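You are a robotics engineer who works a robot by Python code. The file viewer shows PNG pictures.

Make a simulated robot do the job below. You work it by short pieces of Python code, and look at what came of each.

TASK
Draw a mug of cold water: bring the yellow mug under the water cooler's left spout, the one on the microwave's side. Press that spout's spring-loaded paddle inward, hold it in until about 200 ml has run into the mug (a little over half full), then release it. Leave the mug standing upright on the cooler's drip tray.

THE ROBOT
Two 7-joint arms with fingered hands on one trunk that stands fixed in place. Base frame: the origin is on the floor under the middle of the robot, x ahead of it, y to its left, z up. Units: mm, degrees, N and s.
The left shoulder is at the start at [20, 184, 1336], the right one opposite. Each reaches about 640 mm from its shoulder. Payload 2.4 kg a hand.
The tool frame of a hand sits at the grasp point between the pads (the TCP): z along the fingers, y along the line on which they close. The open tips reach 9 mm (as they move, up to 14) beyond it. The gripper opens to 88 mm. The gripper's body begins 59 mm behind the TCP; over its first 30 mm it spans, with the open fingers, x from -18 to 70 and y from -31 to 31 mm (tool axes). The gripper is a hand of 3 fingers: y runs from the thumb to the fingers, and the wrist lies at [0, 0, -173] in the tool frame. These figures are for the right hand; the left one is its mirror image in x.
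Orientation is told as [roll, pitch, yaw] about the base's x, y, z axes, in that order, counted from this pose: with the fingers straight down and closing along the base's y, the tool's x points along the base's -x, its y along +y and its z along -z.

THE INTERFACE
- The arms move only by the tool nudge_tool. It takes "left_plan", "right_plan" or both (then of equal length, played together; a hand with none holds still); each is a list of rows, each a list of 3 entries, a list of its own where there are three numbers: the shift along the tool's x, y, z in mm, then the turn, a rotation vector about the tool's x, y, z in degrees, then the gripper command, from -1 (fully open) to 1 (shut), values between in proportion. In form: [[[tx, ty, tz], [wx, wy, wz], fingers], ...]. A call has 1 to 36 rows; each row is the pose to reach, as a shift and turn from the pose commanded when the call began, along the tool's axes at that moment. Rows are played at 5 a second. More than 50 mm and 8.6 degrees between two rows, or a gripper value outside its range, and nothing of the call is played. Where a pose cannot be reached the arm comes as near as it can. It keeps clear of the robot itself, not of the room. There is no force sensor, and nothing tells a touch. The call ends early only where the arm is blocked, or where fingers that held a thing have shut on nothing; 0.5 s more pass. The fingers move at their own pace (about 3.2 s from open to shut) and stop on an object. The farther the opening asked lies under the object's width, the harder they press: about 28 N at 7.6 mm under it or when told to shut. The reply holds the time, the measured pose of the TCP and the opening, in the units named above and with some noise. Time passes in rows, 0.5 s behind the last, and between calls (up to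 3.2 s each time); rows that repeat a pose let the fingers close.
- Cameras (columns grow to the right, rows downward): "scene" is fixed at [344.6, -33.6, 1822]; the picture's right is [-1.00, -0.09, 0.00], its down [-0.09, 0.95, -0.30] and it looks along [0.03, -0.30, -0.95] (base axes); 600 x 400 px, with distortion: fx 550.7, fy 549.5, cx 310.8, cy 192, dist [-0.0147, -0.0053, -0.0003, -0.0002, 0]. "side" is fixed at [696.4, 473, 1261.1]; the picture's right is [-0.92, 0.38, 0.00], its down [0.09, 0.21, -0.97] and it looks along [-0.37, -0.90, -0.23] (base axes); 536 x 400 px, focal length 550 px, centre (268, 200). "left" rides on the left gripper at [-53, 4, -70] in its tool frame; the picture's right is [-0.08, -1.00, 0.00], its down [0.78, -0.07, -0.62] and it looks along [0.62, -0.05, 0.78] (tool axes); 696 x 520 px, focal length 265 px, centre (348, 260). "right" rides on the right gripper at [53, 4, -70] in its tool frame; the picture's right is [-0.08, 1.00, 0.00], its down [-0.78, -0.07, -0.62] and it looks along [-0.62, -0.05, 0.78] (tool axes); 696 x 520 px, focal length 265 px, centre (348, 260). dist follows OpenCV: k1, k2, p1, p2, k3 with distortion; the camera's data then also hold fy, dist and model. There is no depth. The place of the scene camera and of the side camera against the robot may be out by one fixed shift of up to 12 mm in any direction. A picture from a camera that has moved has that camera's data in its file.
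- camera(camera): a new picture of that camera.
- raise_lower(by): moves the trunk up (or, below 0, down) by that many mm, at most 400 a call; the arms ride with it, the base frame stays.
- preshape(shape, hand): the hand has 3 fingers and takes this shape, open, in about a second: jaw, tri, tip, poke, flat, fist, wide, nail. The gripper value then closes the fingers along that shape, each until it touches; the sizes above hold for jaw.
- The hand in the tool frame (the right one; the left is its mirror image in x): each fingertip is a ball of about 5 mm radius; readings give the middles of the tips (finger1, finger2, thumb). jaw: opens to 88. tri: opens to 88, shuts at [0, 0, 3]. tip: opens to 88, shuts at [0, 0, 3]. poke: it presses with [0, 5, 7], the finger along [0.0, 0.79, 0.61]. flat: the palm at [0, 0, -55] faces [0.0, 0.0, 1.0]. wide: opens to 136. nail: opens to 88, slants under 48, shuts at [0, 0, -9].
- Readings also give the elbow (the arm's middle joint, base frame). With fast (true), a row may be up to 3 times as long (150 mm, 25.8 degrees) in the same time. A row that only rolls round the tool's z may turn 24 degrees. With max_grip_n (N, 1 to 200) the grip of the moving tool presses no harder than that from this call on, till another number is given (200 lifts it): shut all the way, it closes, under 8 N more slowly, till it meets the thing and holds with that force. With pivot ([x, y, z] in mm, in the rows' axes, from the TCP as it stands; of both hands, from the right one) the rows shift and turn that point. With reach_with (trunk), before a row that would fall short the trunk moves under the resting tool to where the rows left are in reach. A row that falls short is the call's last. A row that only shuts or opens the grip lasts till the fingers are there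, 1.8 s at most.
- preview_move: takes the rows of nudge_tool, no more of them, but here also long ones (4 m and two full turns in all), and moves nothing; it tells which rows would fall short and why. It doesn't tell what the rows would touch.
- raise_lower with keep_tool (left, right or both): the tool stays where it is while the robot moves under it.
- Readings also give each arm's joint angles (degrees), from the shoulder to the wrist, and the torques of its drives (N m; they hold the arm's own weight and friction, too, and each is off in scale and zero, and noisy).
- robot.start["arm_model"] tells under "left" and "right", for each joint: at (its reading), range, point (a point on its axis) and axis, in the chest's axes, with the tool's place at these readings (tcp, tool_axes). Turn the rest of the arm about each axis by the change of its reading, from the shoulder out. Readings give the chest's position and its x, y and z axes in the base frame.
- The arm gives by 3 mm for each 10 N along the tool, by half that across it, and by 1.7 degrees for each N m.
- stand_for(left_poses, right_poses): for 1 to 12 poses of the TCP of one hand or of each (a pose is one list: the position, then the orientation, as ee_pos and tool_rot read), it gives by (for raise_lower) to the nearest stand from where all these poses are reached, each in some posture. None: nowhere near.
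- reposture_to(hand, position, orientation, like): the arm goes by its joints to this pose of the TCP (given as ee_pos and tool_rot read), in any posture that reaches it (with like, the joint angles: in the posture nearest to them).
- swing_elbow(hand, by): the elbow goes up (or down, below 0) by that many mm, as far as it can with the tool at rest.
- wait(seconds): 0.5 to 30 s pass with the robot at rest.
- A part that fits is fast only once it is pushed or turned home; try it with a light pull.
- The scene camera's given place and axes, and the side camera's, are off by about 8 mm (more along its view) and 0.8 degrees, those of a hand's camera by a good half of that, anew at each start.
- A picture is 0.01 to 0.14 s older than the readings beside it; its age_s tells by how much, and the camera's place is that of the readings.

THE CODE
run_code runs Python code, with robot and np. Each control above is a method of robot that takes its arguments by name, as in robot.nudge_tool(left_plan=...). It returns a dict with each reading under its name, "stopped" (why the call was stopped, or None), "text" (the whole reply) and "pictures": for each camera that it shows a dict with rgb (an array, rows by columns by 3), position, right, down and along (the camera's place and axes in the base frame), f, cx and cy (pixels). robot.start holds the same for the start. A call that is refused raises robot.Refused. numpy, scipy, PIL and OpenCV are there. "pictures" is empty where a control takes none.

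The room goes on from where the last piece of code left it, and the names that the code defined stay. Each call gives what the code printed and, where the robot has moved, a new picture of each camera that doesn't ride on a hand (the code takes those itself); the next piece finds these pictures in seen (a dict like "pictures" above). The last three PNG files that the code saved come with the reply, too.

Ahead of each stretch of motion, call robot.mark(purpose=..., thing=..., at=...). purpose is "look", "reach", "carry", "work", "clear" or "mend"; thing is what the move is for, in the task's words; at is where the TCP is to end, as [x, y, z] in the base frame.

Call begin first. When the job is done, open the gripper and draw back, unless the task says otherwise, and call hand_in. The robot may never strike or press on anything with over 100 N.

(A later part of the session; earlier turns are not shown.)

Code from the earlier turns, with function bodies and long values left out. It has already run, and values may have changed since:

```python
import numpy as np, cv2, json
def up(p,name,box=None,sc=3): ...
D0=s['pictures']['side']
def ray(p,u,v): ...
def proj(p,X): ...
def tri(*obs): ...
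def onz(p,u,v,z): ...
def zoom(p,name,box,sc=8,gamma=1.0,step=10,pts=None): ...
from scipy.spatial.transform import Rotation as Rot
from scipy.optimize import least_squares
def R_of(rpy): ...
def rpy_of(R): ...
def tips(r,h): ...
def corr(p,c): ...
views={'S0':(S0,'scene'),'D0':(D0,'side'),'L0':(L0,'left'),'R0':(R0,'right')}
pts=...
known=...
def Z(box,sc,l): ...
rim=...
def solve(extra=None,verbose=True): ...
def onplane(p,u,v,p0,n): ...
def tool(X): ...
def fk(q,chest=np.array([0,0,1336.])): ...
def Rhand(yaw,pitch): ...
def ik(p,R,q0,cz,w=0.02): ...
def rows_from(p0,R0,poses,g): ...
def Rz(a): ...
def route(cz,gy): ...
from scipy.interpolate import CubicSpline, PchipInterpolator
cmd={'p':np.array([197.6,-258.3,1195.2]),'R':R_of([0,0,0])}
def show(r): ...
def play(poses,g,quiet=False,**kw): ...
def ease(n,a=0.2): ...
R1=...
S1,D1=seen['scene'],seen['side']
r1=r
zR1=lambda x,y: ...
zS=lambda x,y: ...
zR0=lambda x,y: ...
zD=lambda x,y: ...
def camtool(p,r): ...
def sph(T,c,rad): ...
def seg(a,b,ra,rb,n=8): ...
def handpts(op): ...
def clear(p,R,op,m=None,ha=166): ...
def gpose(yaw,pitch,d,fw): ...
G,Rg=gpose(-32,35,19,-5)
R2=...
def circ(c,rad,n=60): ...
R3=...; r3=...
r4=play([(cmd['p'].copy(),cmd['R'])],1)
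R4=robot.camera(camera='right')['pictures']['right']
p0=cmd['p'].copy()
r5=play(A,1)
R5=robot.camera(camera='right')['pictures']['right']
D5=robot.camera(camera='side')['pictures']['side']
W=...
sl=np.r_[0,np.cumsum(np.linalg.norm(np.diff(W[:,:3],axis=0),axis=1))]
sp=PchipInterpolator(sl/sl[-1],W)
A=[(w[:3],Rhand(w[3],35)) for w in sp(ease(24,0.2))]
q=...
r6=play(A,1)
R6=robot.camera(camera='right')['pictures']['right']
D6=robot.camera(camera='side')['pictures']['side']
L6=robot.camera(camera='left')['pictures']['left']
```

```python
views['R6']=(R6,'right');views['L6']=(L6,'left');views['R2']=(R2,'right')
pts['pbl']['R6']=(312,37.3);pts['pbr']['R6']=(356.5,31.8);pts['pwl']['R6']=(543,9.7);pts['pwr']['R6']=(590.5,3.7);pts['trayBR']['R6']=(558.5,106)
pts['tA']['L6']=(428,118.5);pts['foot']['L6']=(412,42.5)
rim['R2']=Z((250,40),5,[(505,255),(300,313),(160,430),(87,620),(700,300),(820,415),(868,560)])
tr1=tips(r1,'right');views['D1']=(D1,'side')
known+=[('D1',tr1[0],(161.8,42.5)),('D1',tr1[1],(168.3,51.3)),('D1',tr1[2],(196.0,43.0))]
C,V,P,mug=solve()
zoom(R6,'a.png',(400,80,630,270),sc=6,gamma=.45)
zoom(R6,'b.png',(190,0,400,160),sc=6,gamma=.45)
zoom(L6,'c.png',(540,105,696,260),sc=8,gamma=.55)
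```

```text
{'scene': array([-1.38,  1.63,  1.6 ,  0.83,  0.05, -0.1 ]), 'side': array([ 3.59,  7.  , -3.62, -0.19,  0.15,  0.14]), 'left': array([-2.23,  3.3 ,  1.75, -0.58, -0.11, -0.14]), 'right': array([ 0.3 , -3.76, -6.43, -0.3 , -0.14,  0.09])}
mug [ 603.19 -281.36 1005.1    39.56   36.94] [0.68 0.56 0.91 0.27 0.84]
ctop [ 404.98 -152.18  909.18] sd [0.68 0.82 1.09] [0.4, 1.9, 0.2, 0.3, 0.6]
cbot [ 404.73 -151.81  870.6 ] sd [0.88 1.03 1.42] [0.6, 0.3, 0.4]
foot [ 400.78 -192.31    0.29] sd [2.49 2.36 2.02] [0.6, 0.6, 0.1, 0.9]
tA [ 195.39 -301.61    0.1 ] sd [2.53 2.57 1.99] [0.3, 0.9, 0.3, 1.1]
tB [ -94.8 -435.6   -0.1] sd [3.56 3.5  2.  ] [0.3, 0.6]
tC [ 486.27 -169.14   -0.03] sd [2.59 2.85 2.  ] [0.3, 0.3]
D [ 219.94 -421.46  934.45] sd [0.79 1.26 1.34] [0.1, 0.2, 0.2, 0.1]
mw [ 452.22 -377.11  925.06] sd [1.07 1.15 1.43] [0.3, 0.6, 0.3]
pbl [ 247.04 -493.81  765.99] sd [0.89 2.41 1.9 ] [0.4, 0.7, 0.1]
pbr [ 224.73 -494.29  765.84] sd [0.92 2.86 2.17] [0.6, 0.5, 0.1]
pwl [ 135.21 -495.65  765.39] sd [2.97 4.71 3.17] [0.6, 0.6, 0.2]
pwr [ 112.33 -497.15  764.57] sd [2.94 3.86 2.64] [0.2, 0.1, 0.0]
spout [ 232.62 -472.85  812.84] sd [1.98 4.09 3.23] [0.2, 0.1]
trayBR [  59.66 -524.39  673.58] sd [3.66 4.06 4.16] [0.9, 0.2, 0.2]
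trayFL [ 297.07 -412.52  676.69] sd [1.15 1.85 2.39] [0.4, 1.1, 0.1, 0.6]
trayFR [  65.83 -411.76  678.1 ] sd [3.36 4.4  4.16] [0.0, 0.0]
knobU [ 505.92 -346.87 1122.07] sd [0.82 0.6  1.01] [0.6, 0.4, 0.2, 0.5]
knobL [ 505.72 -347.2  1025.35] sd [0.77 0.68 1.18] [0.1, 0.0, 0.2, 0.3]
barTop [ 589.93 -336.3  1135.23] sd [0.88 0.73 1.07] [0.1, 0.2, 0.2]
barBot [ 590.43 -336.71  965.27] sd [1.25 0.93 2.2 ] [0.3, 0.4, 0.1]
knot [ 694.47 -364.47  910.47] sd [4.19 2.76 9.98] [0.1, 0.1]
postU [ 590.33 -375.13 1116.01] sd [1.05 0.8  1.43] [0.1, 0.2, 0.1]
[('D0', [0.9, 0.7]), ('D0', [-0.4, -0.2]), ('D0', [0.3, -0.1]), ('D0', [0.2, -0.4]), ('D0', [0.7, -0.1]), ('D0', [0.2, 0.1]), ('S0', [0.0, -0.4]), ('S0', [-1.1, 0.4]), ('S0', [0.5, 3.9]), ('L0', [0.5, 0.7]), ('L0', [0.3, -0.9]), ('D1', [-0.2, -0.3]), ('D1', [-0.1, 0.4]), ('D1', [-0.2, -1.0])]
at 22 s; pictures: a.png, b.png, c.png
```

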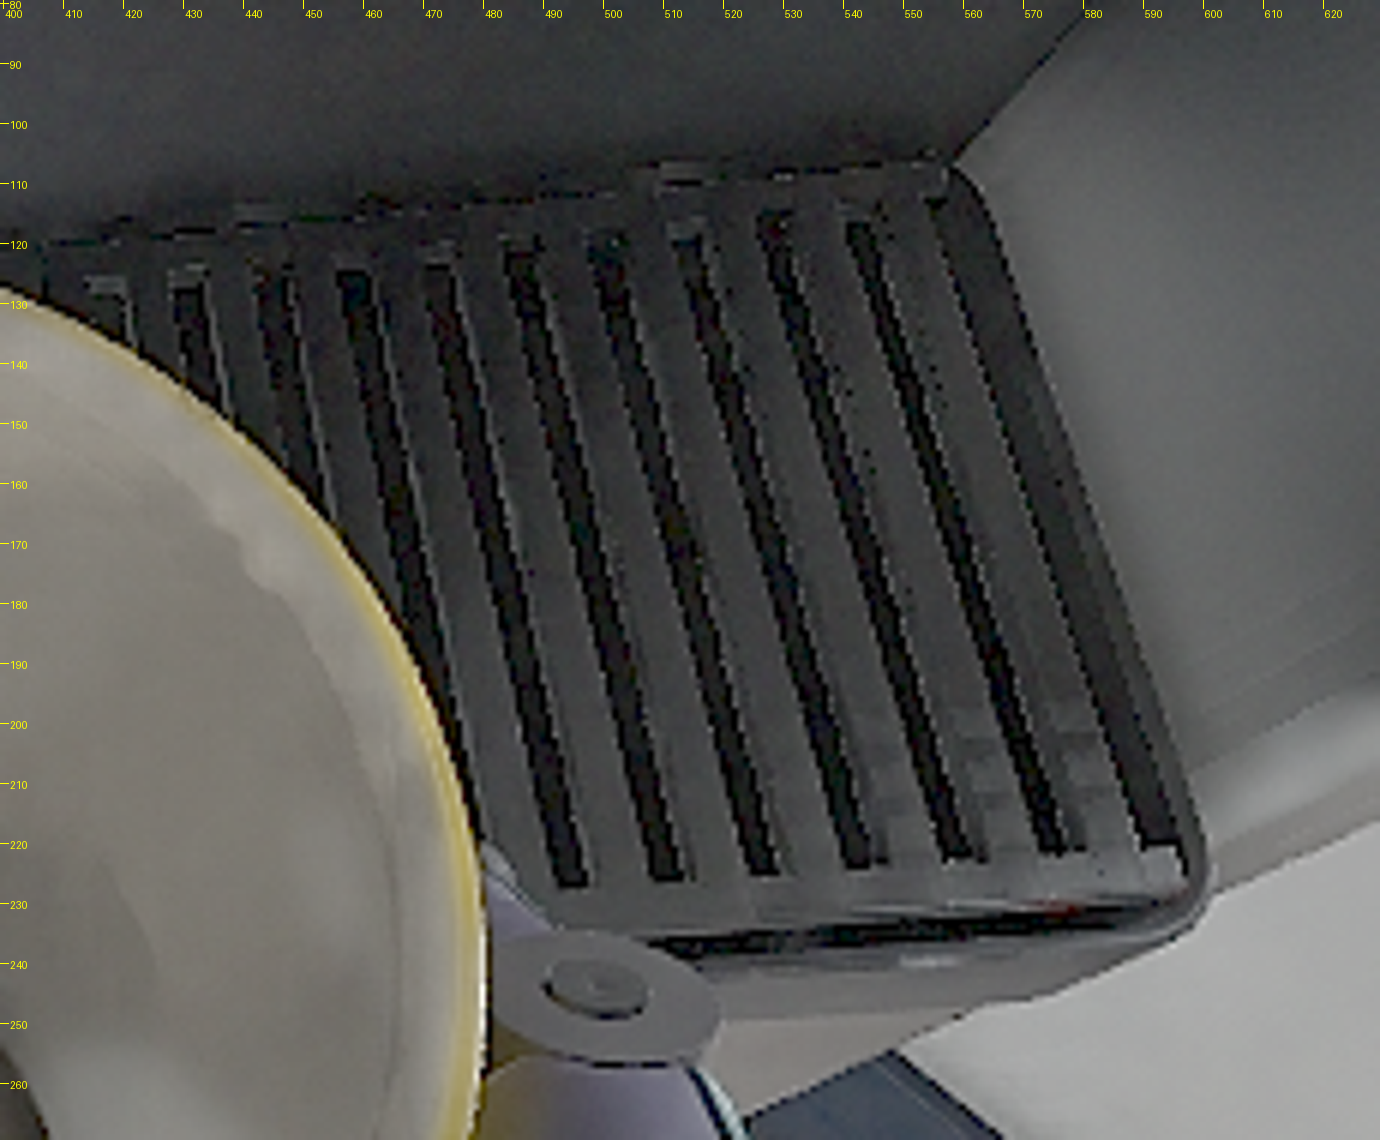

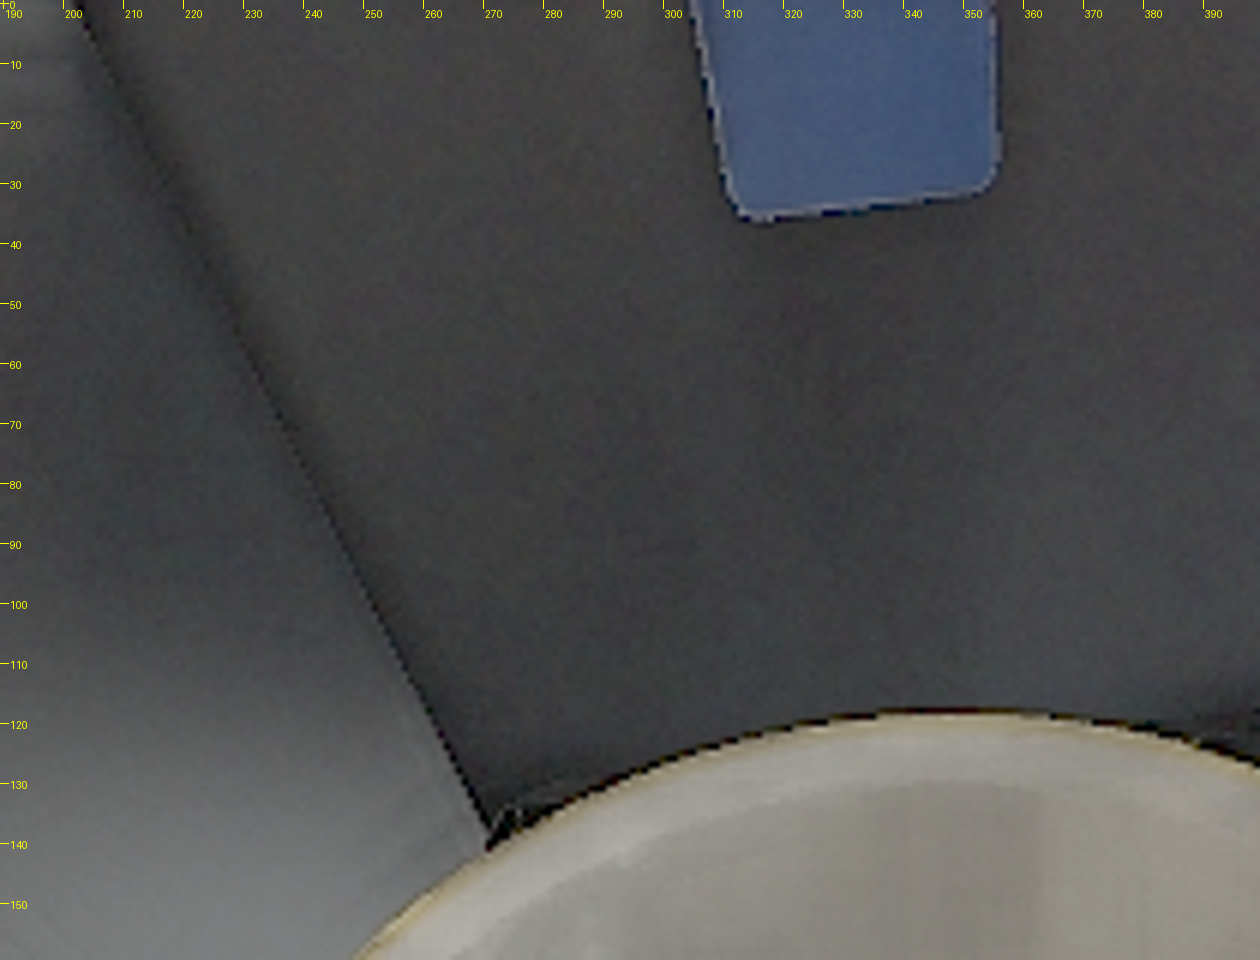

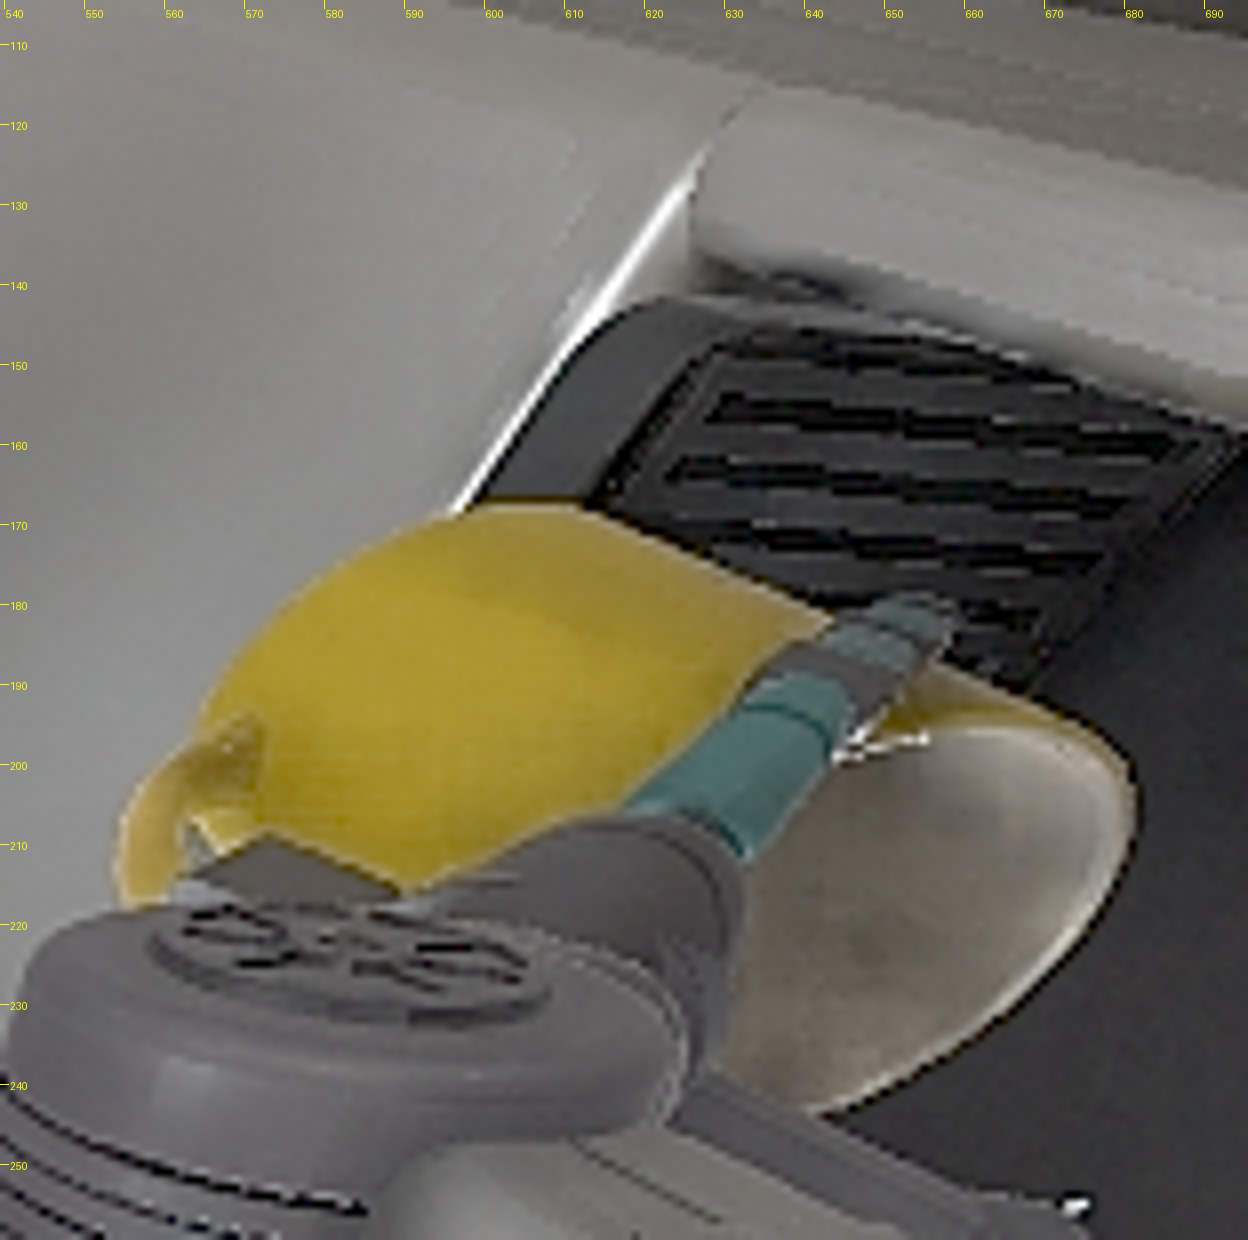

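```python
from scipy.ndimage import map_coordinates, gaussian_filter, gaussian_filter1d
def samp(img,uv):
    return map_coordinates(img,[uv[...,1]-.5,uv[...,0]-.5],order=1,mode='nearest')
def edges(img,uv,w=8,sign=1):
    c=uv.mean(0);n=uv-c;n/=np.linalg.norm(n,axis=1)[:,None];t=np.arange(-w,w+.01,.25)
    pr_=samp(img,uv[:,None]+t[None,:,None]*n[:,None]);g=sign*gaussian_filter1d(pr_,3,axis=1,order=1)
    k=g.argmax(1);return uv+t[k][:,None]*n,g.max(1)
def gray(p): return p['rgb'].astype(float).mean(2)
def yel(p):
    a=p['rgb'].astype(float);return ((a[...,0]+a[...,1])/2-a[...,2])/(a.mean(2)+10)
Vs={n:corr(p,C['right']) for n,p in dict(R1=R1,R2=R2,R3=R3).items()}
E={}
for n,Q in Vs.items():
    e1,g1=edges(yel(Q),proj(Q,circ(mug[:3],38.3,72)),w=3 if n=='R1' else 7)
    f=proj(Q,circ([*mug[:2],920],33.7,72));e2,g2=edges(np.log(gray(Q)+3),f,w=3 if n=='R1' else 5)
    vis=np.array([np.linalg.norm(onz(Q,*uv,mug[2])[:2]-mug[:2])<33 for uv in f])
    E[n]=(e1,e2[vis])
def f(x):
    r=[]
    for i,(n,Q) in enumerate(Vs.items()):
        d=x[6+3*i:9+3*i];Q=dict(Q);Q['position']=Q['position']+d;r+=list(d/0.7)
        for e,z,rad in((E[n][0],x[2],x[3]),(E[n][1],x[4],x[5])):
            sc=265/np.linalg.norm(Q['position']-[x[0],x[1],z])
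            r+=[(np.linalg.norm(onz(Q,*uv,z)[:2]-x[:2])-rad)*sc/1.0 for uv in e]
    return np.array(r)
o=least_squares(f,np.r_[mug[:3],38.3,920,33.7,np.zeros(9)],loss='soft_l1');mg=o.x;print(mg,np.median(abs(o.fun)))
Q=dict(Vs['R2']);Q['position']=Q['position']+mg[9:12]
# near inner lip (occluding edge) and far crease in R2
for xy in[(450,886),(320,866),(600,858),(500,283),(125,600),(300,345),(700,333)]:
    print(xy,[round(np.linalg.norm(onz(Q,*Z((250,40),5,[xy])[0],mg[2]-dz)[:2]-mg[:2]),1) for dz in(0,1,2,3,4,5)])
# outer wall profile from the side camera
a=D0['rgb'].astype(float);ye=(a[...,1]-a[...,2])/(a[...,1]+10)
for v in(262,270,280,290,308,312):
    row=ye[v,80:158];k=np.where(row>.6)[0]+80;k=k[k<153]
    X=onplane(V['D0'],(k[0]+k[-1]+1)/2,v+.5,mug[:3],[93,754,0]);dep=(X-V['D0']['position'])@V['D0']['along']
    o1,d1=ray(V['D0'],k[0],v+.5);o2,d2=ray(V['D0'],k[-1]+1,v+.5)
    ang=np.arctan2(d1[1],d1[0])-np.arctan2(d2[1],d2[0]);print(v,round(X[2]-mug[2]),np.linalg.norm(o1[:2]-mug[:2])*np.sin(abs(ang)/2))
```

```text
[ 603.08 -281.05 1006.7    38.12  920.19   33.77    0.29    0.54    0.01   -0.3     0.01    0.35    0.     -0.57   -0.36] 0.273473210459838
(450, 886) [np.float64(36.4), np.float64(35.9), np.float64(35.4), np.float64(35.0), np.float64(34.5), np.float64(34.1)]
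(320, 866) [np.float64(36.7), np.float64(36.3), np.float64(35.9), np.float64(35.6), np.float64(35.2), np.float64(34.9)]
(600, 858) [np.float64(36.1), np.float64(35.7), np.float64(35.2), np.float64(34.8), np.float64(34.3), np.float64(33.8)]
(500, 283) [np.float64(34.7), np.float64(35.8), np.float64(36.9), np.float64(38.0), np.float64(39.1), np.float64(40.2)]
(125, 600) [np.float64(35.5), np.float64(35.9), np.float64(36.2), np.float64(36.6), np.float64(37.0), np.float64(37.4)]
(300, 345) [np.float64(33.4), np.float64(34.5), np.float64(35.5), np.float64(36.5), np.float64(37.5), np.float64(38.5)]
(700, 333) [np.float64(35.7), np.float64(36.6), np.float64(37.4), np.float64(38.3), np.float64(39.1), np.float64(40.0)]
262 -18 41.6222322347268
270 -30 38.277139975880274
280 -45 38.42355025349578
290 -60 40.69499517722007
308 -88 36.85782015616954
312 -94 35.52461337556161
at 22 s; pictures: none, as the robot has not moved
```

```python
DEP=86.5
def mugframe(x):
    return np.array(x[:3]),Rot.from_rotvec(np.radians([x[3],x[4],0])).as_matrix()
def track(p,x0,floor=True,w=8):
    Q=corr(p,C['right']);x=np.array(x0,float);Y=yel(p);Lg=np.log(gray(p)+3)
    for it in range(2):
        c,M=mugframe(x)
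        e1,g1=edges(Y,proj(Q,c+circ([0,0,0],38.12,72)@M.T),w=w if it==0 else 3)
        e2,g2=edges(Lg,proj(Q,c+circ([0,0,-DEP],33.77,72)@M.T),w=w if it==0 else 3)
        D=[np.array([ray(Q,*uv)[1] for uv in e]) for e in(e1,e2)]
        def f(x):
            c,M=mugframe(x);o=(Q['position']-c)@M;r=[]
            for d,z,rad,sc in((D[0],0,38.12,3.3),(D[1],-DEP,33.77,1.65))[:2 if floor else 1]:
                d=d@M;X=o+d*((z-o[2])/d[:,2])[:,None];r.append((np.linalg.norm(X[:,:2],axis=1)-rad)*sc)
            return np.concatenate(r)
        o=least_squares(f,x,loss='cauchy',f_scale=.7);x=o.x
    return x,np.median(abs(o.fun))
for nm,p,rr,g in(('R3',R3,r3,[603,-281,1006.7]),('R4',R4,r4,[604,-280,1006.7]),('R5',R5,r5,[574.5,-272,1031]),('R6',R6,r6,[234,-380,791])):
    x,e=track(p,[*g,0,0],w=12);print(nm,x,e,'rel tcp',x[:3]-rr['right_ee_pos'],'cam-based tcp',p['position']-R_of(rr['right_tool_rot'])@np.array([52.7,4.2,-69.7]))
x6=x;print(cmd['p'])
# slot ends of the grate, seen by several cameras
zR6=lambda x,y:Z((400,80),6,[(x,y)])[0]; zL0=lambda x,y:Z((470,80),6,[(x,y)])[0]; zL6=lambda x,y:Z((540,105),8,[(x,y)])[0]
print(tri((V['R6'],*zR6(1062,853)),(V['L0'],*zL0(158,752))),tri((V['R6'],*zR6(967,860)),(V['L0'],*zL0(168,730))),tri((V['R6'],*zR6(867,866)),(V['L0'],*zL0(178,708))))
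print(tri((V['L6'],*zL6(712,406)),(V['L0'],*zL0(398,240)),(V['S0'],*Z((250,100),5,[(527,447)])[0])))
for z in(674,678,682):
    print(z,'front groove y: R6',onz(V['R6'],*zR6(700,945),z)[1].round(1),'S0',onz(V['S0'],*Z((250,100),5,[(700,481)])[0],z)[1].round(1),'D0',onz(V['D0'],*Z((250,190),7,[(400,1210)])[0],z)[1].round(1),'L6',onz(V['L6'],*zL6(650,420),z)[1].round(1),'L0',onz(V['L0'],*zL0(262,470),z)[1].round(1),
    '| back: R6',onz(V['R6'],*zR6(300,222),z)[1].round(1),'D0',onz(V['D0'],*Z((250,190),7,[(500,990)])[0],z)[1].round(1),'L6',onz(V['L6'],*zL6(1140,560),z)[1].round(1),'left wall',onz(V['R6'],271.5,138.5,z))
```

```text
R3 [ 603.08 -280.33 1007.11   -0.15    0.02] 0.23281313694673678 rel tcp [ 3.08 -2.73 21.01] cam-based tcp [ 599.6  -278.11  987.41]
R4 [ 603.92 -279.27 1007.12   -0.16    0.06] 0.252213612663296 rel tcp [ 4.02 -2.07 21.12] cam-based tcp [ 599.58 -277.68  987.36]
R5 [ 573.31 -272.3  1030.49   -0.45   -0.72] 0.27103905173597853 rel tcp [ 3.71 -3.4  19.99] cam-based tcp [ 568.88 -270.58 1010.76]
R6 [ 235.16 -378.88  789.76   -0.74    0.07] 0.23070706648798092 rel tcp [ 0.86 -4.68 19.36] cam-based tcp [ 234.08 -374.22  770.21]
[ 233. -375.  772.]
(array([  81.3, -418.1,  683.8]), [1.0, 1.0]) (array([  92.1, -417.7,  684.2]), [0.8, 0.8]) (array([ 102.1, -418.3,  682.9]), [0.8, 0.8])
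(array([ 283.9, -421.1,  676.8]), [0.5, 2.2, 2.3])
674 front groove y: R6 -412.5 S0 -413.1 D0 -418.5 L6 -415.2 L0 -412.4 | back: R6 -523.3 D0 -528.3 L6 -530.1 left wall [ 301.37 -518.3   674.  ]
678 front groove y: R6 -411.1 S0 -411.8 D0 -412.3 L6 -411.0 L0 -409.9 | back: R6 -519.6 D0 -521.3 L6 -524.9 left wall [ 299.82 -514.67  678.  ]
682 front groove y: R6 -409.7 S0 -410.4 D0 -406.1 L6 -406.9 L0 -407.3 | back: R6 -515.8 D0 -514.4 L6 -519.6 left wall [ 298.27 -511.05  682.  ]
at 22 s; pictures: none, as the robot has not moved
```

```python
ready=np.array([233.5,-446.0,764.5]);Rc=Rhand(-90,35.8)
robot.mark(purpose='carry',thing='yellow mug',at=ready.tolist())
p0=cmd['p'].copy()
A=[(p0+(ready-p0)*[t,t,min(1,1.4*t)],Rhand(-90,35+.8*t)) for t in [.08,.25,.46,.67,.84,.95,1]]
r7=play(A,1)
R7=robot.camera(camera='right')['pictures']['right']
x7,e=track(R7,[235.5,-450,782,0,0],w=12);print(x7,e)
Q=corr(R7,C['right'])
zoom(R7,'a.png',(0,0,696,520),sc=2,gamma=.6,step=50,pts=proj(Q,np.array([P['pbl'],P['pbr'],P['pwl'],P['pwr'],P['spout']])))
D7=robot.camera(camera='side')['pictures']['side'];zoom(D7,'b.png',(250,240,390,390),sc=8,gamma=0.55)
L7=robot.camera(camera='left')['pictures']['left'];zoom(L7,'c.png',(540,105,696,280),sc=7,gamma=.55)
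```

```text
t 23.8 stopped None | pos [236.8, -446.8, 763.3] rot [-0.1, 54.4, 90.0] open 68.6 
 q [95.7, 21.0, -10.6, 101.0, 60.7, 49.2, 101.2] elbow [241.1, -274.5, 1081.2] chest [-0.5, -0.5, 1087.7] 
 tq [7.21, -0.26, -1.16, -0.47, 0.1, 0.62, -0.01] tips [[8.8, 40.9, 2.9], [-7.6, 40.1, 2.9], [0.5, -41.2, 2.6]]
[ 234.56 -450.97  783.17   -0.53    0.05] 0.28379554322863515
at 24 s; pictures: scene, side, a.png, b.png, c.png
```

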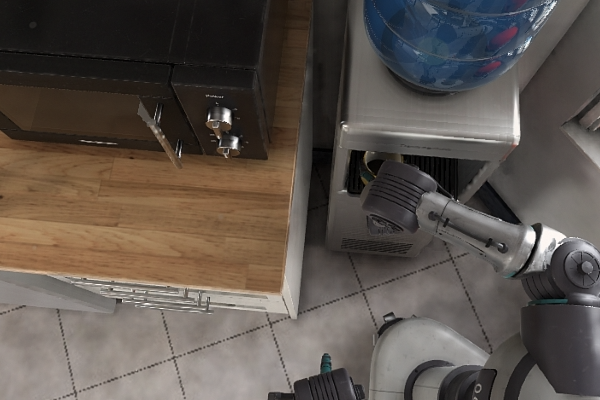

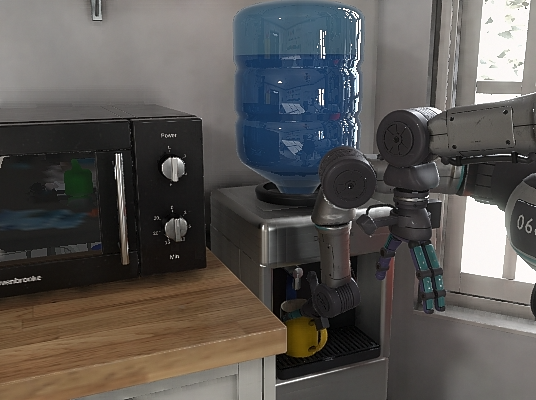

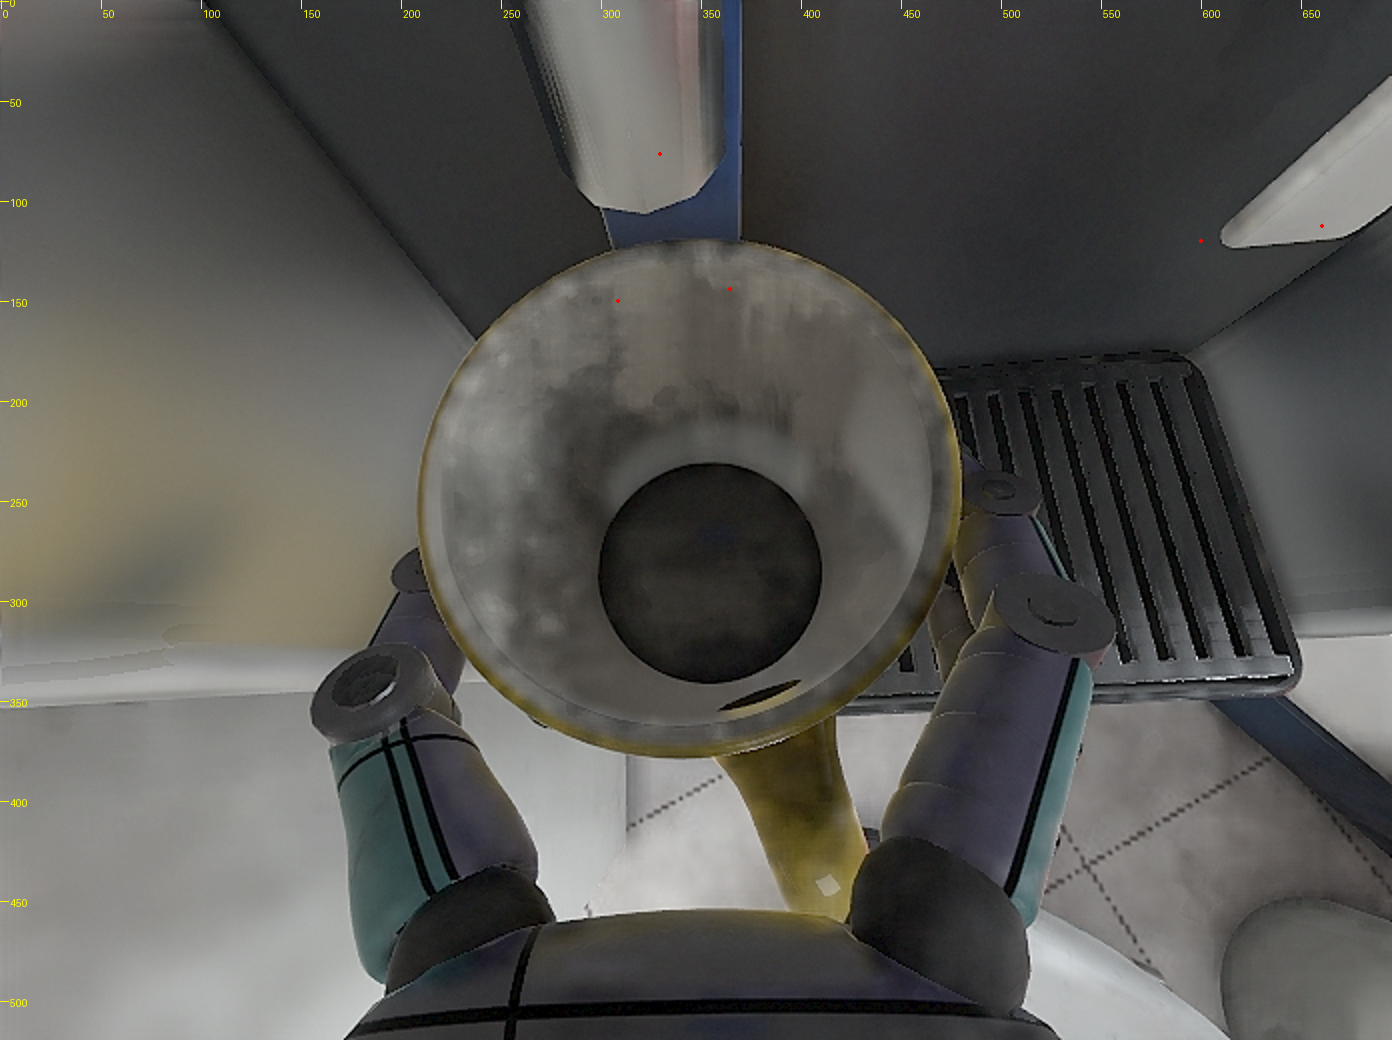

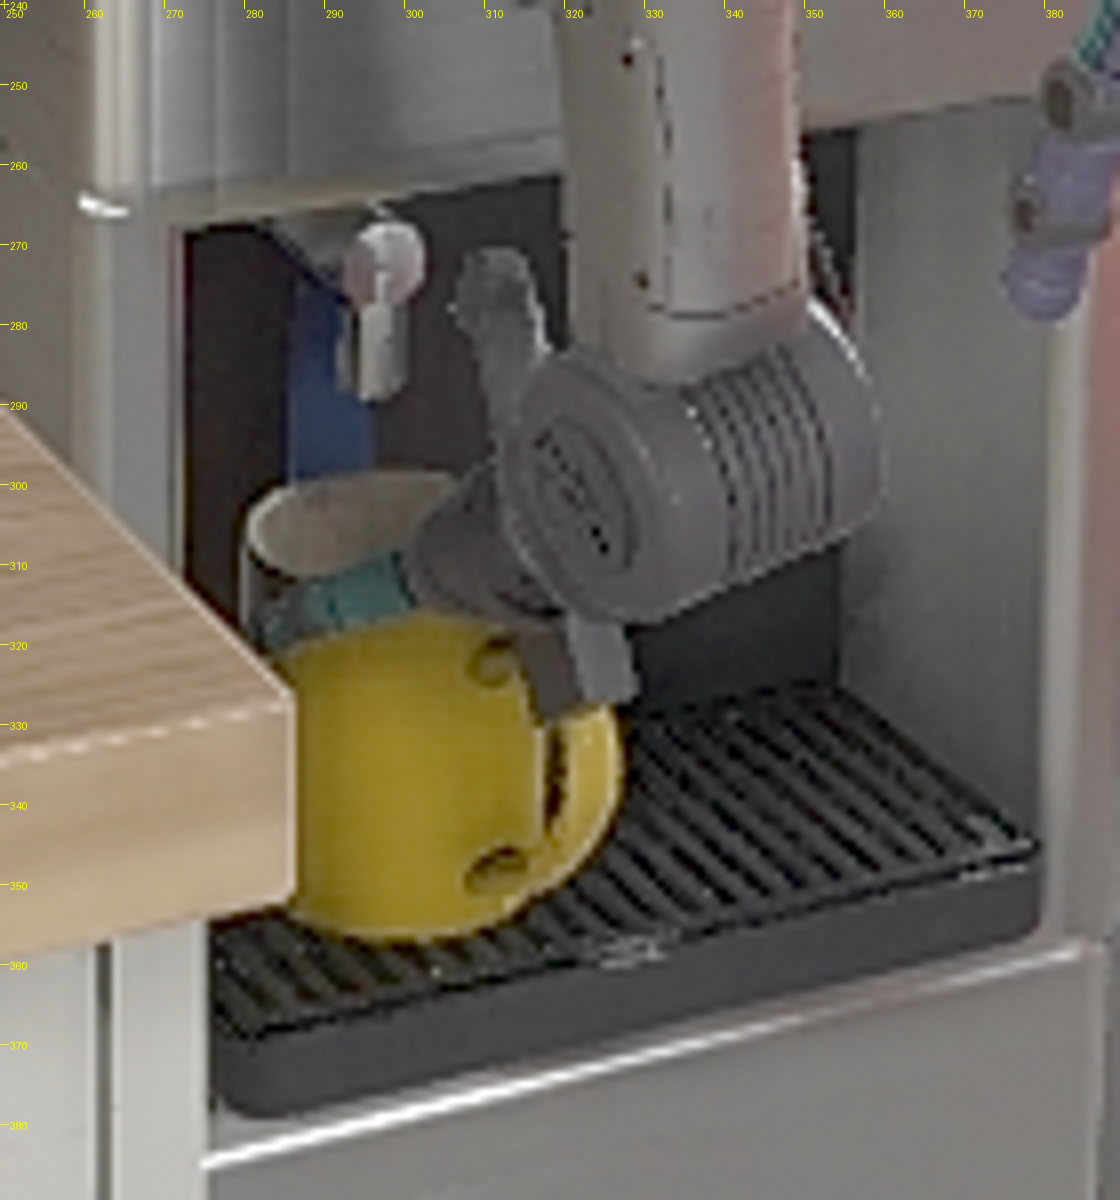

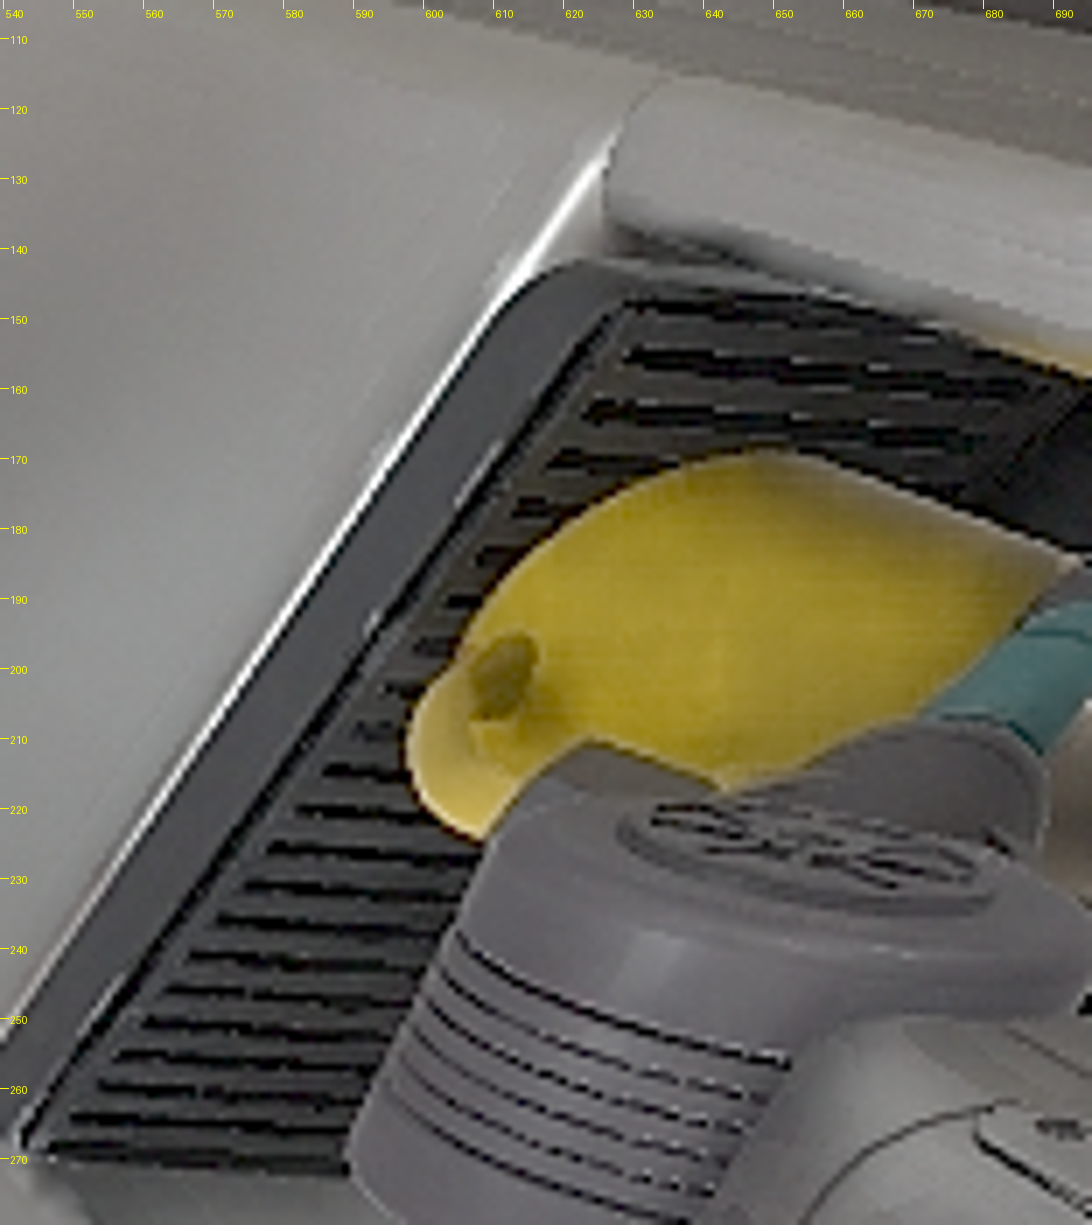

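```python
views['R7']=(R7,'right')
pts['pwl']['R7']=(607.5,124.2);pts['pwr']['R7']=(672,119.3)
zoom(R7,'a.png',(470,90,696,365),sc=5,gamma=.5)
C,V,P,mug=solve(verbose=False);print(C['right'])
for k in('pbl','pbr','pwl','pwr','spout'):print(k,P[k])
print(tri((V['R7'],607.5,124.2),(V['R6'],543,9.7)),tri((V['R7'],672,119.3),(V['R6'],590.5,3.7)))
for y in(-488,-491,-494):
    print(y,[onplane(V['R7'],*uv,[0,y,0],[0,1,0]) for uv in[(306,123),(370.5,118),(370.5,5)]],[onplane(V['R6'],*uv,[0,y,0],[0,1,0]) for uv in[(309.5,30),(356.5,25),(304.5,1),(356,1)]])
```

```text
[ 0.49 -2.59 -6.41 -0.14 -0.1   0.37]
pbl [ 246.15 -491.99  766.66]
pbr [ 224.01 -492.17  766.62]
pwl [ 137.23 -489.    768.92]
pwr [ 116.14 -488.02  769.48]
spout [ 232.71 -469.78  814.07]
(array([ 137.9, -488.4,  769.4]), [0.4, 0.4]) (array([ 118.5, -486.7,  770.8]), [0.5, 0.5])
-488 [array([ 243.36, -488.  ,  784.61]), array([ 222.43, -488.  ,  783.96]), array([ 222.7 , -488.  ,  814.48])] [array([ 246.2 , -488.  ,  772.49]), array([ 224.05, -488.  ,  772.23]), array([ 245.97, -488.  ,  783.69]), array([ 223.88, -488.  ,  781.43])]
-491 [array([ 244.03, -491.  ,  781.51]), array([ 222.16, -491.  ,  780.83]), array([ 222.45, -491.  ,  812.71])] [array([ 246.58, -491.  ,  770.61]), array([ 223.95, -491.  ,  770.34]), array([ 246.34, -491.  ,  782.05]), array([ 223.77, -491.  ,  779.74])]
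-494 [array([ 244.7 , -494.  ,  778.41]), array([ 221.9, -494. ,  777.7]), array([ 222.2 , -494.  ,  810.94])] [array([ 246.95, -494.  ,  768.73]), array([ 223.85, -494.  ,  768.46]), array([ 246.71, -494.  ,  780.41]), array([ 223.67, -494.  ,  778.05])]
at 24 s; pictures: a.png
```

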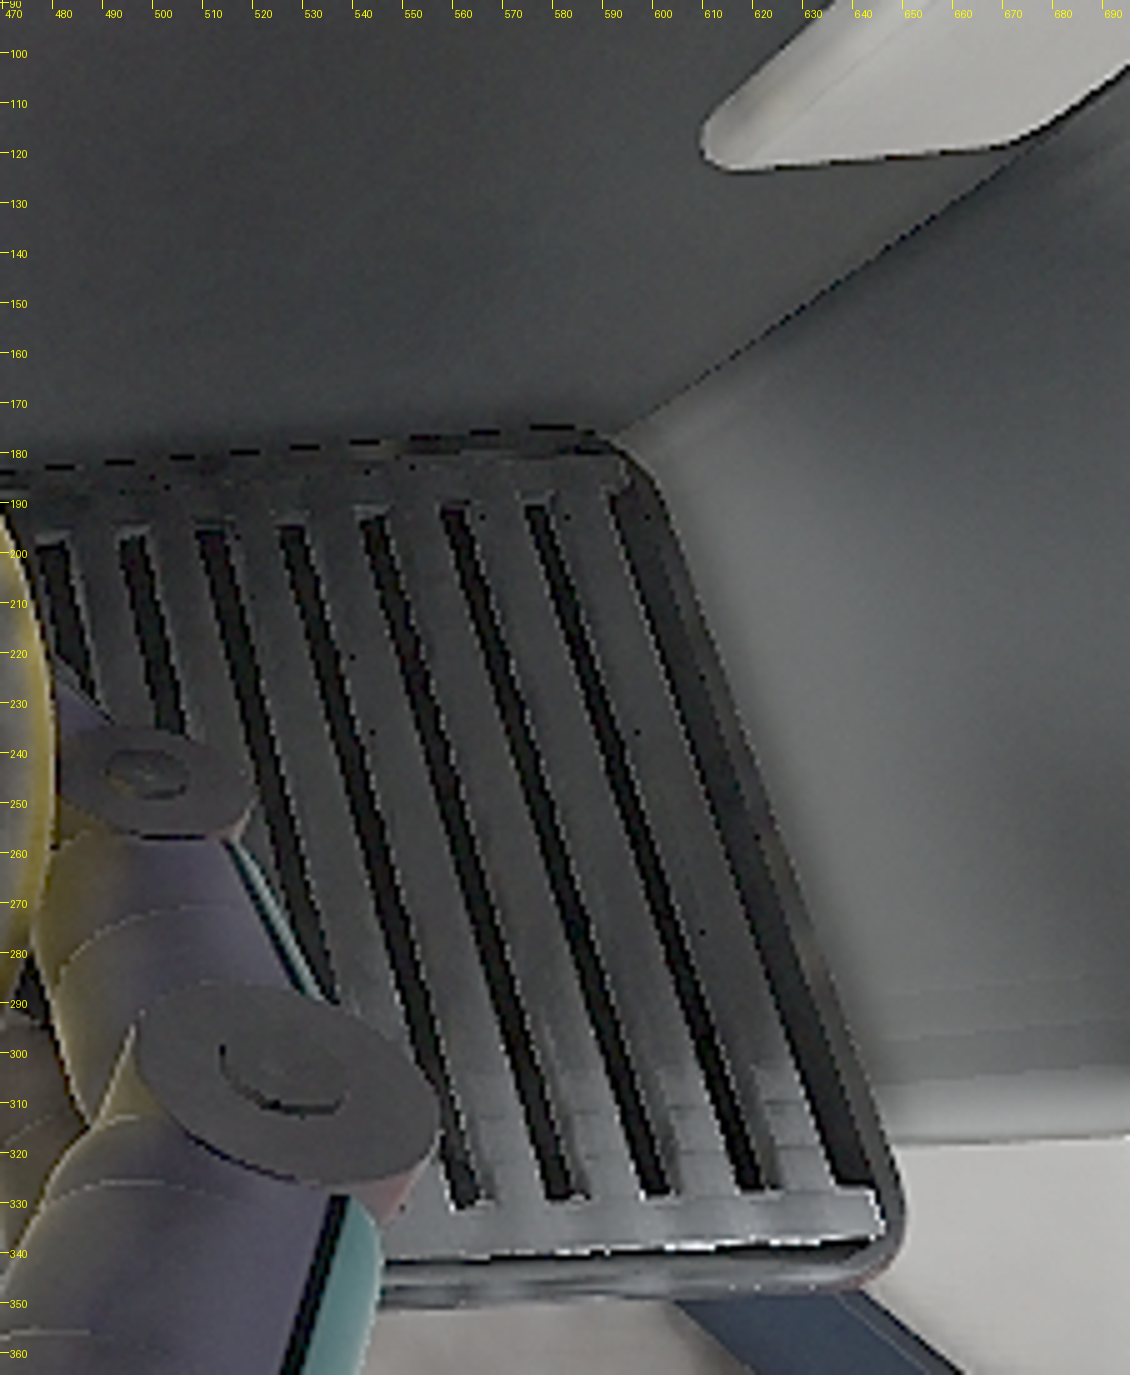

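```python
del pts['pwl']['R7'];del pts['pwr']['R7']
C,V,P,mug=solve(verbose=False);print(C['right'])
zR7=lambda x,y:Z((470,90),5,[(x,y)])[0]
print('white paddle',tri((V['R7'],607.5,124.2),(V['R6'],543,9.7)),tri((V['R7'],672,119.3),(V['R6'],590.5,3.7)))
for a,b in[((836,1186),(1143,846)),((742,1192),(1040,855)),((646,1197),(945,862)),((550,1201),(848,869)),((453,1208),(752,876)),((524,505),(845,224)),((440,508),(757,218))]:
    print(tri((V['R7'],*zR7(*a)),(V['R6'],*zR6(*b))))
for y in(-485,-488,-491,-494):
    a=[onplane(V['R7'],*uv,[0,y,0],[0,1,0]) for uv in[(306,123),(370.5,118)]];b=[onplane(V['R6'],*uv,[0,y,0],[0,1,0]) for uv in[(304.5,1),(356,1)]]
    print(y,a[0][0]-a[1][0],b[0][0]-b[1][0],'bottom z: R6',onplane(V['R6'],334,34.6,[0,y,0],[0,1,0])[2],'white R6',onplane(V['R6'],567,6.7,[0,y,0],[0,1,0])[2],'white R7',onplane(V['R7'],640,122.2,[0,y,0],[0,1,0])[2],'side',onplane(V['D0'],291.5,306.7,[0,y,0],[0,1,0])[2])
print(V['R7']['position'])
zoom(R6,'a.png',(520,0,620,40),sc=10,gamma=.6)
```

```text
[ 0.3  -3.76 -6.43 -0.3  -0.14  0.09]
white paddle (array([ 138.6, -489.6,  769.7]), [0.6, 0.6]) (array([ 119.3, -487.9,  771.2]), [0.7, 0.7])
(array([  71.5, -418. ,  682.5]), [0.5, 0.5])
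(array([  82.5, -417.9,  682.6]), [0.9, 0.9])
(array([  93. , -417.9,  682.4]), [0.8, 0.8])
(array([ 103.5, -418. ,  682. ]), [0.7, 0.7])
(array([ 114.7, -417.7,  682.4]), [0.6, 0.6])
(array([  80.4, -509.6,  680.2]), [0.9, 0.9])
(array([  94.3, -508.2,  684. ]), [0.7, 0.7])
-485 19.709717629026215 21.485496480238595 bottom z: R6 771.832854758323 white R6 772.3525075744163 white R7 775.427641091238 side 769.6673624682719
-488 20.648399375897355 21.960324211537454 bottom z: R6 769.8713020794262 white R6 770.402439180649 white R7 771.6676469783173 side 768.1568025432643
-491 21.587081122768524 22.435151942836285 bottom z: R6 767.9097494005292 white R6 768.4523707868816 white R7 767.9076528653966 side 766.6462426182567
-494 22.525762869639635 22.909979674135116 bottom z: R6 765.9481967216323 white R6 766.5023023931142 white R7 764.1476587524758 side 765.135682693249
[ 228.41 -422.01  854.38]
at 24 s; pictures: a.png
```

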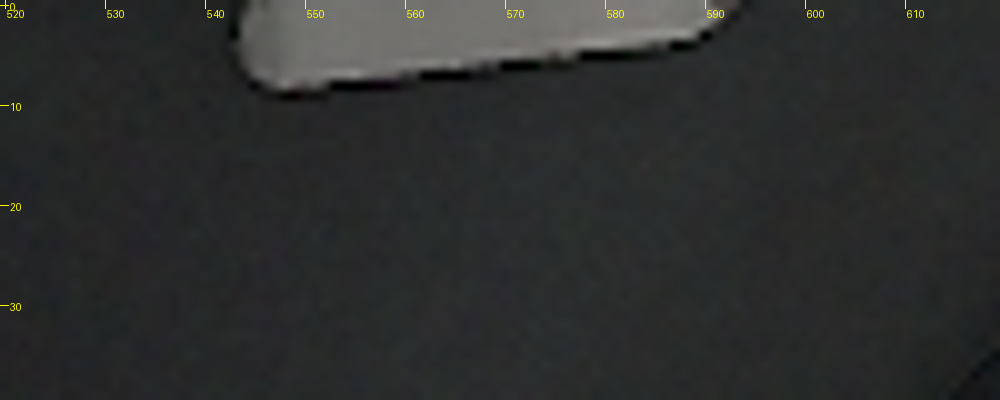

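```python
import time
HS=np.arange(0,78,1.0);TH=np.linspace(0,2*np.pi,96,endpoint=False)
rin=lambda h:33.8+1.9*h/DEP
vol=lambda h:np.pi*h*(33.8**2+33.8*rin(h)+rin(h)**2)/3/1000
Qf=corr(R7,C['right'])          # camera held fixed: the mug rides with it
def fixed(p):
    q=dict(R7);q['rgb']=p['rgb'];return q
def ringfit(p,x0):
    x=np.array(x0,float);Y=yel(p)
    for w in(12,4):
        c,M=mugframe(x);e,g=edges(Y,proj(Qf,c+circ([0,0,0],38.12,72)@M.T),w=w)
        d=np.array([ray(Qf,*uv)[1] for uv in e])@M
        def f(c):
            o=(Qf['position']-c)@M;X=o+d*(-o[2]/d[:,2])[:,None];return (np.linalg.norm(X[:,:2],axis=1)-38.12)*3.3
        o=least_squares(f,x[:3],loss='cauchy',f_scale=1.5 if w>4 else .7);x[:3]=o.x
    return x,np.median(abs(o.fun))
CY=np.stack([np.outer(rin(HS),np.cos(TH)),np.outer(rin(HS),np.sin(TH)),np.outer(HS-DEP,np.ones(96))],-1)
def level(p,x):
    a=np.log(p['rgb'].astype(np.float32)+6);a=cv2.GaussianBlur(a,(0,0),0.9)
    gx=cv2.Sobel(a,cv2.CV_32F,1,0)/8;gy=cv2.Sobel(a,cv2.CV_32F,0,1)/8
    Jxx,Jxy,Jyy=(gx*gx).mean(2),(gx*gy).mean(2),(gy*gy).mean(2)
    best=np.full(len(HS),-9.);arg=np.zeros((len(HS),2));n=None
    for tx in np.arange(-4,1.1,.5):
        for ty in(-.6,0,.6):
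            off=np.outer(HS-DEP,[np.radians(ty),-np.radians(tx),0])
            uv=proj(Qf,(x[:3]+CY+off[:,None]).reshape(-1,3)).reshape(len(HS),96,2)
            if n is None:
                t=np.roll(uv,1,1)-np.roll(uv,-1,1);t/=np.linalg.norm(t,axis=2,keepdims=True);n=1;cc,ss,cs=t[...,1]**2,t[...,0]**2,-2*t[...,0]*t[...,1]
            i,j=uv[...,1].astype(int),uv[...,0].astype(int);xx,xy,yy=Jxx[i,j],Jxy[i,j],Jyy[i,j]
            gn=np.sqrt(abs(xx*cc+xy*cs+yy*ss));gt=np.sqrt(abs(xx*ss-xy*cs+yy*cc))
            sc=(np.tanh(gn/.05)-np.tanh(gt/.05)).mean(1)
            k=sc>best;best[k]=sc[k];arg[k]=(tx,ty)
    return best,arg
from scipy.signal import find_peaks
def peaks(sc):
    k,pr_=find_peaks(np.r_[0,sc,sc[-1]],prominence=.04);return [(int(HS[i-1]),round(float(sc[i-1]),2),round(float(q),2)) for i,q in zip(k,pr_['prominences'])]
print([ (h,round(vol(h))) for h in(48,50,52,54,86.5)])
for nm,p in(('R7',R7),('R6',R6),('R5',R5)):
    t=time.time();x,e=ringfit(p,x7);sc,arg=level(p,x);print(nm,x,round(e,2),peaks(sc),sc[::6].round(2),round(time.time()-t,2))
for h,al,col in((10,.3,(60,80,100)),(30,.15,(60,80,100)),(52,.15,(0,0,0)),(52,.3,(60,80,100))):
    m=np.zeros((520,696),np.uint8);uv=proj(Qf,circ(x7[:3]+[0,-.3,h-DEP],rin(h),90))
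    cv2.fillPoly(m,[((uv-.5)*16).astype(np.int32)],255,cv2.LINE_AA,4);m=m[...,None]/255*al
    p={'rgb':(R7['rgb']*(1-m)+m*np.array(col)).astype(np.uint8)};print(h,al,peaks(level(p,x7)[0]))
print(robot.camera(camera='right')['text'])
```

```text
[(48, 178), (50, 185), (52, 193), (54, 201), (86.5, 328)]
R7 [ 234.5  -450.95  783.25   -0.53    0.05] 0.57 [(3, 0.7, 0.64), (41, 0.2, 0.06)] [0.63 0.51 0.28 0.28 0.29 0.19 0.17 0.18 0.14 0.08 0.1  0.1  0.09] 0.08
R6 [ 234.51 -450.99  783.27   -0.53    0.05] 0.55 [(4, 0.7, 0.65), (28, 0.29, 0.04)] [0.59 0.57 0.39 0.25 0.26 0.27 0.21 0.18 0.17 0.11 0.1  0.07 0.06] 0.06
R5 [ 234.39 -451.07  783.48   -0.53    0.05] 0.43 [(3, 0.69, 0.55), (56, 0.3, 0.05)] [0.61 0.62 0.48 0.28 0.29 0.28 0.26 0.25 0.25 0.29 0.28 0.2  0.14] 0.06
10 0.3 [(0, 0.86, 0.79), (11, 0.73, 0.07), (41, 0.24, 0.04)]
30 0.15 [(2, 0.8, 0.73), (31, 0.64, 0.36)]
52 0.15 [(3, 0.69, 0.61), (53, 0.51, 0.36)]
52 0.3 [(0, 0.86, 0.79), (52, 0.66, 0.5)]
taken
at 24 s; pictures: none, as the robot has not moved
```

```python
HT=52.5
frames=[]
def look(t):
    p=robot.camera(camera='right')['pictures']['right']
    x,e=ringfit(p,x7);sc,arg=level(p,x);pk=peaks(sc)
    good=[q for q in pk if q[0]>=9 and q[2]>=.14]
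    h=good[-1][0] if good else None
    frames.append(dict(t=t-p['age_s'],p=p,x=x,h=h,pk=pk))
    print(round(t,2),'age',p['age_s'],'ring',(x-x7)[:3],round(e,2),'h',h,pk,arg[h] if h else '')
    return h
def at(d,dz=0): return (ready+[0,-d,dz],Rc)
def release(hold=0):
    d=ready[1]-cmd['p'][1]
    return play([at(d)]*hold+[at(d*.45),at(0),at(-2)],1)
def fitline():
    F=[(f['t'],f['h']) for f in frames if f['h']][-6:]
    if len(F)<3: F=[(t_on,0)]+F
    F=np.array(F);return np.polyfit(F[:,0],F[:,1],1)
def finish(t):
    while True:
        k=fitline();left=(HT-k[1])/max(k[0],.5)-t-0.45
        print('  rate',round(k[0],2),'left',round(left,2))
        if left<0.9: return release(max(0,int(round(left/.2))))
        t=robot.wait(seconds=.5)['time_s'];look(t)
def sheet(fr,name):
    ims=[(255*(f['p']['rgb'][60:400,190:500]/255.)**.6).astype(np.uint8) for f in fr]
    while len(ims)%3: ims.append(0*ims[0])
    up(np.vstack([np.hstack(ims[i:i+3]) for i in range(0,len(ims),3)]),name,sc=2)
sheet([{'p':R7}],'a.png')
robot.mark(purpose='work',thing="left spout's paddle",at=at(12)[0].tolist())
r8=play([at(3),at(7),at(10),at(12)],1);t=r8['time_s'];t_on=t-.5;released=False
try:
    h=look(t)
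    while t-t_on<1.4:
        t=robot.wait(seconds=.5)['time_s'];h=look(t)
    if h and np.polyval(fitline(),t+4.5)>HT:
        r9=finish(t);released=True;look(r9['time_s'])
    elif not h and t-t_on>3:
        r9=release();released=True;look(r9['time_s'])
except Exception as ex:
    print('error',repr(ex))
    if not released: r9=release();released=True
print('released',released)
sheet(frames[-9:],'a.png');zoom(frames[-1]['p'],'b.png',(0,0,696,520),sc=2,gamma=.6,step=50)
```

```text
t 25.0 stopped None | pos [235.4, -458.6, 764.4] rot [0.0, 54.4, 90.1] open 67.9 
 q [95.6, 22.4, -11.7, 99.8, 59.4, 48.0, 100.7] elbow [241.8, -281.3, 1085.2] chest [-0.5, -0.4, 1087.7] 
 tq [6.66, -0.03, -1.52, -0.86, 0.14, 0.74, -0.02] tips [[8.8, 40.9, 2.9], [-8.5, 38.9, 3.2], [0.2, -43.2, 3.2]]
25.0 age 0.017 ring [0.21 0.25 0.32] 0.54 h None [(0, 0.62, 0.62), (40, 0.11, 0.04)] 
26.7 age 0.026 ring [0.19 0.22 0.34] 0.46 h None [(0, 0.64, 0.64), (11, 0.56, 0.08)] 
released False
at 28 s; pictures: scene, side, a.png, b.png
```

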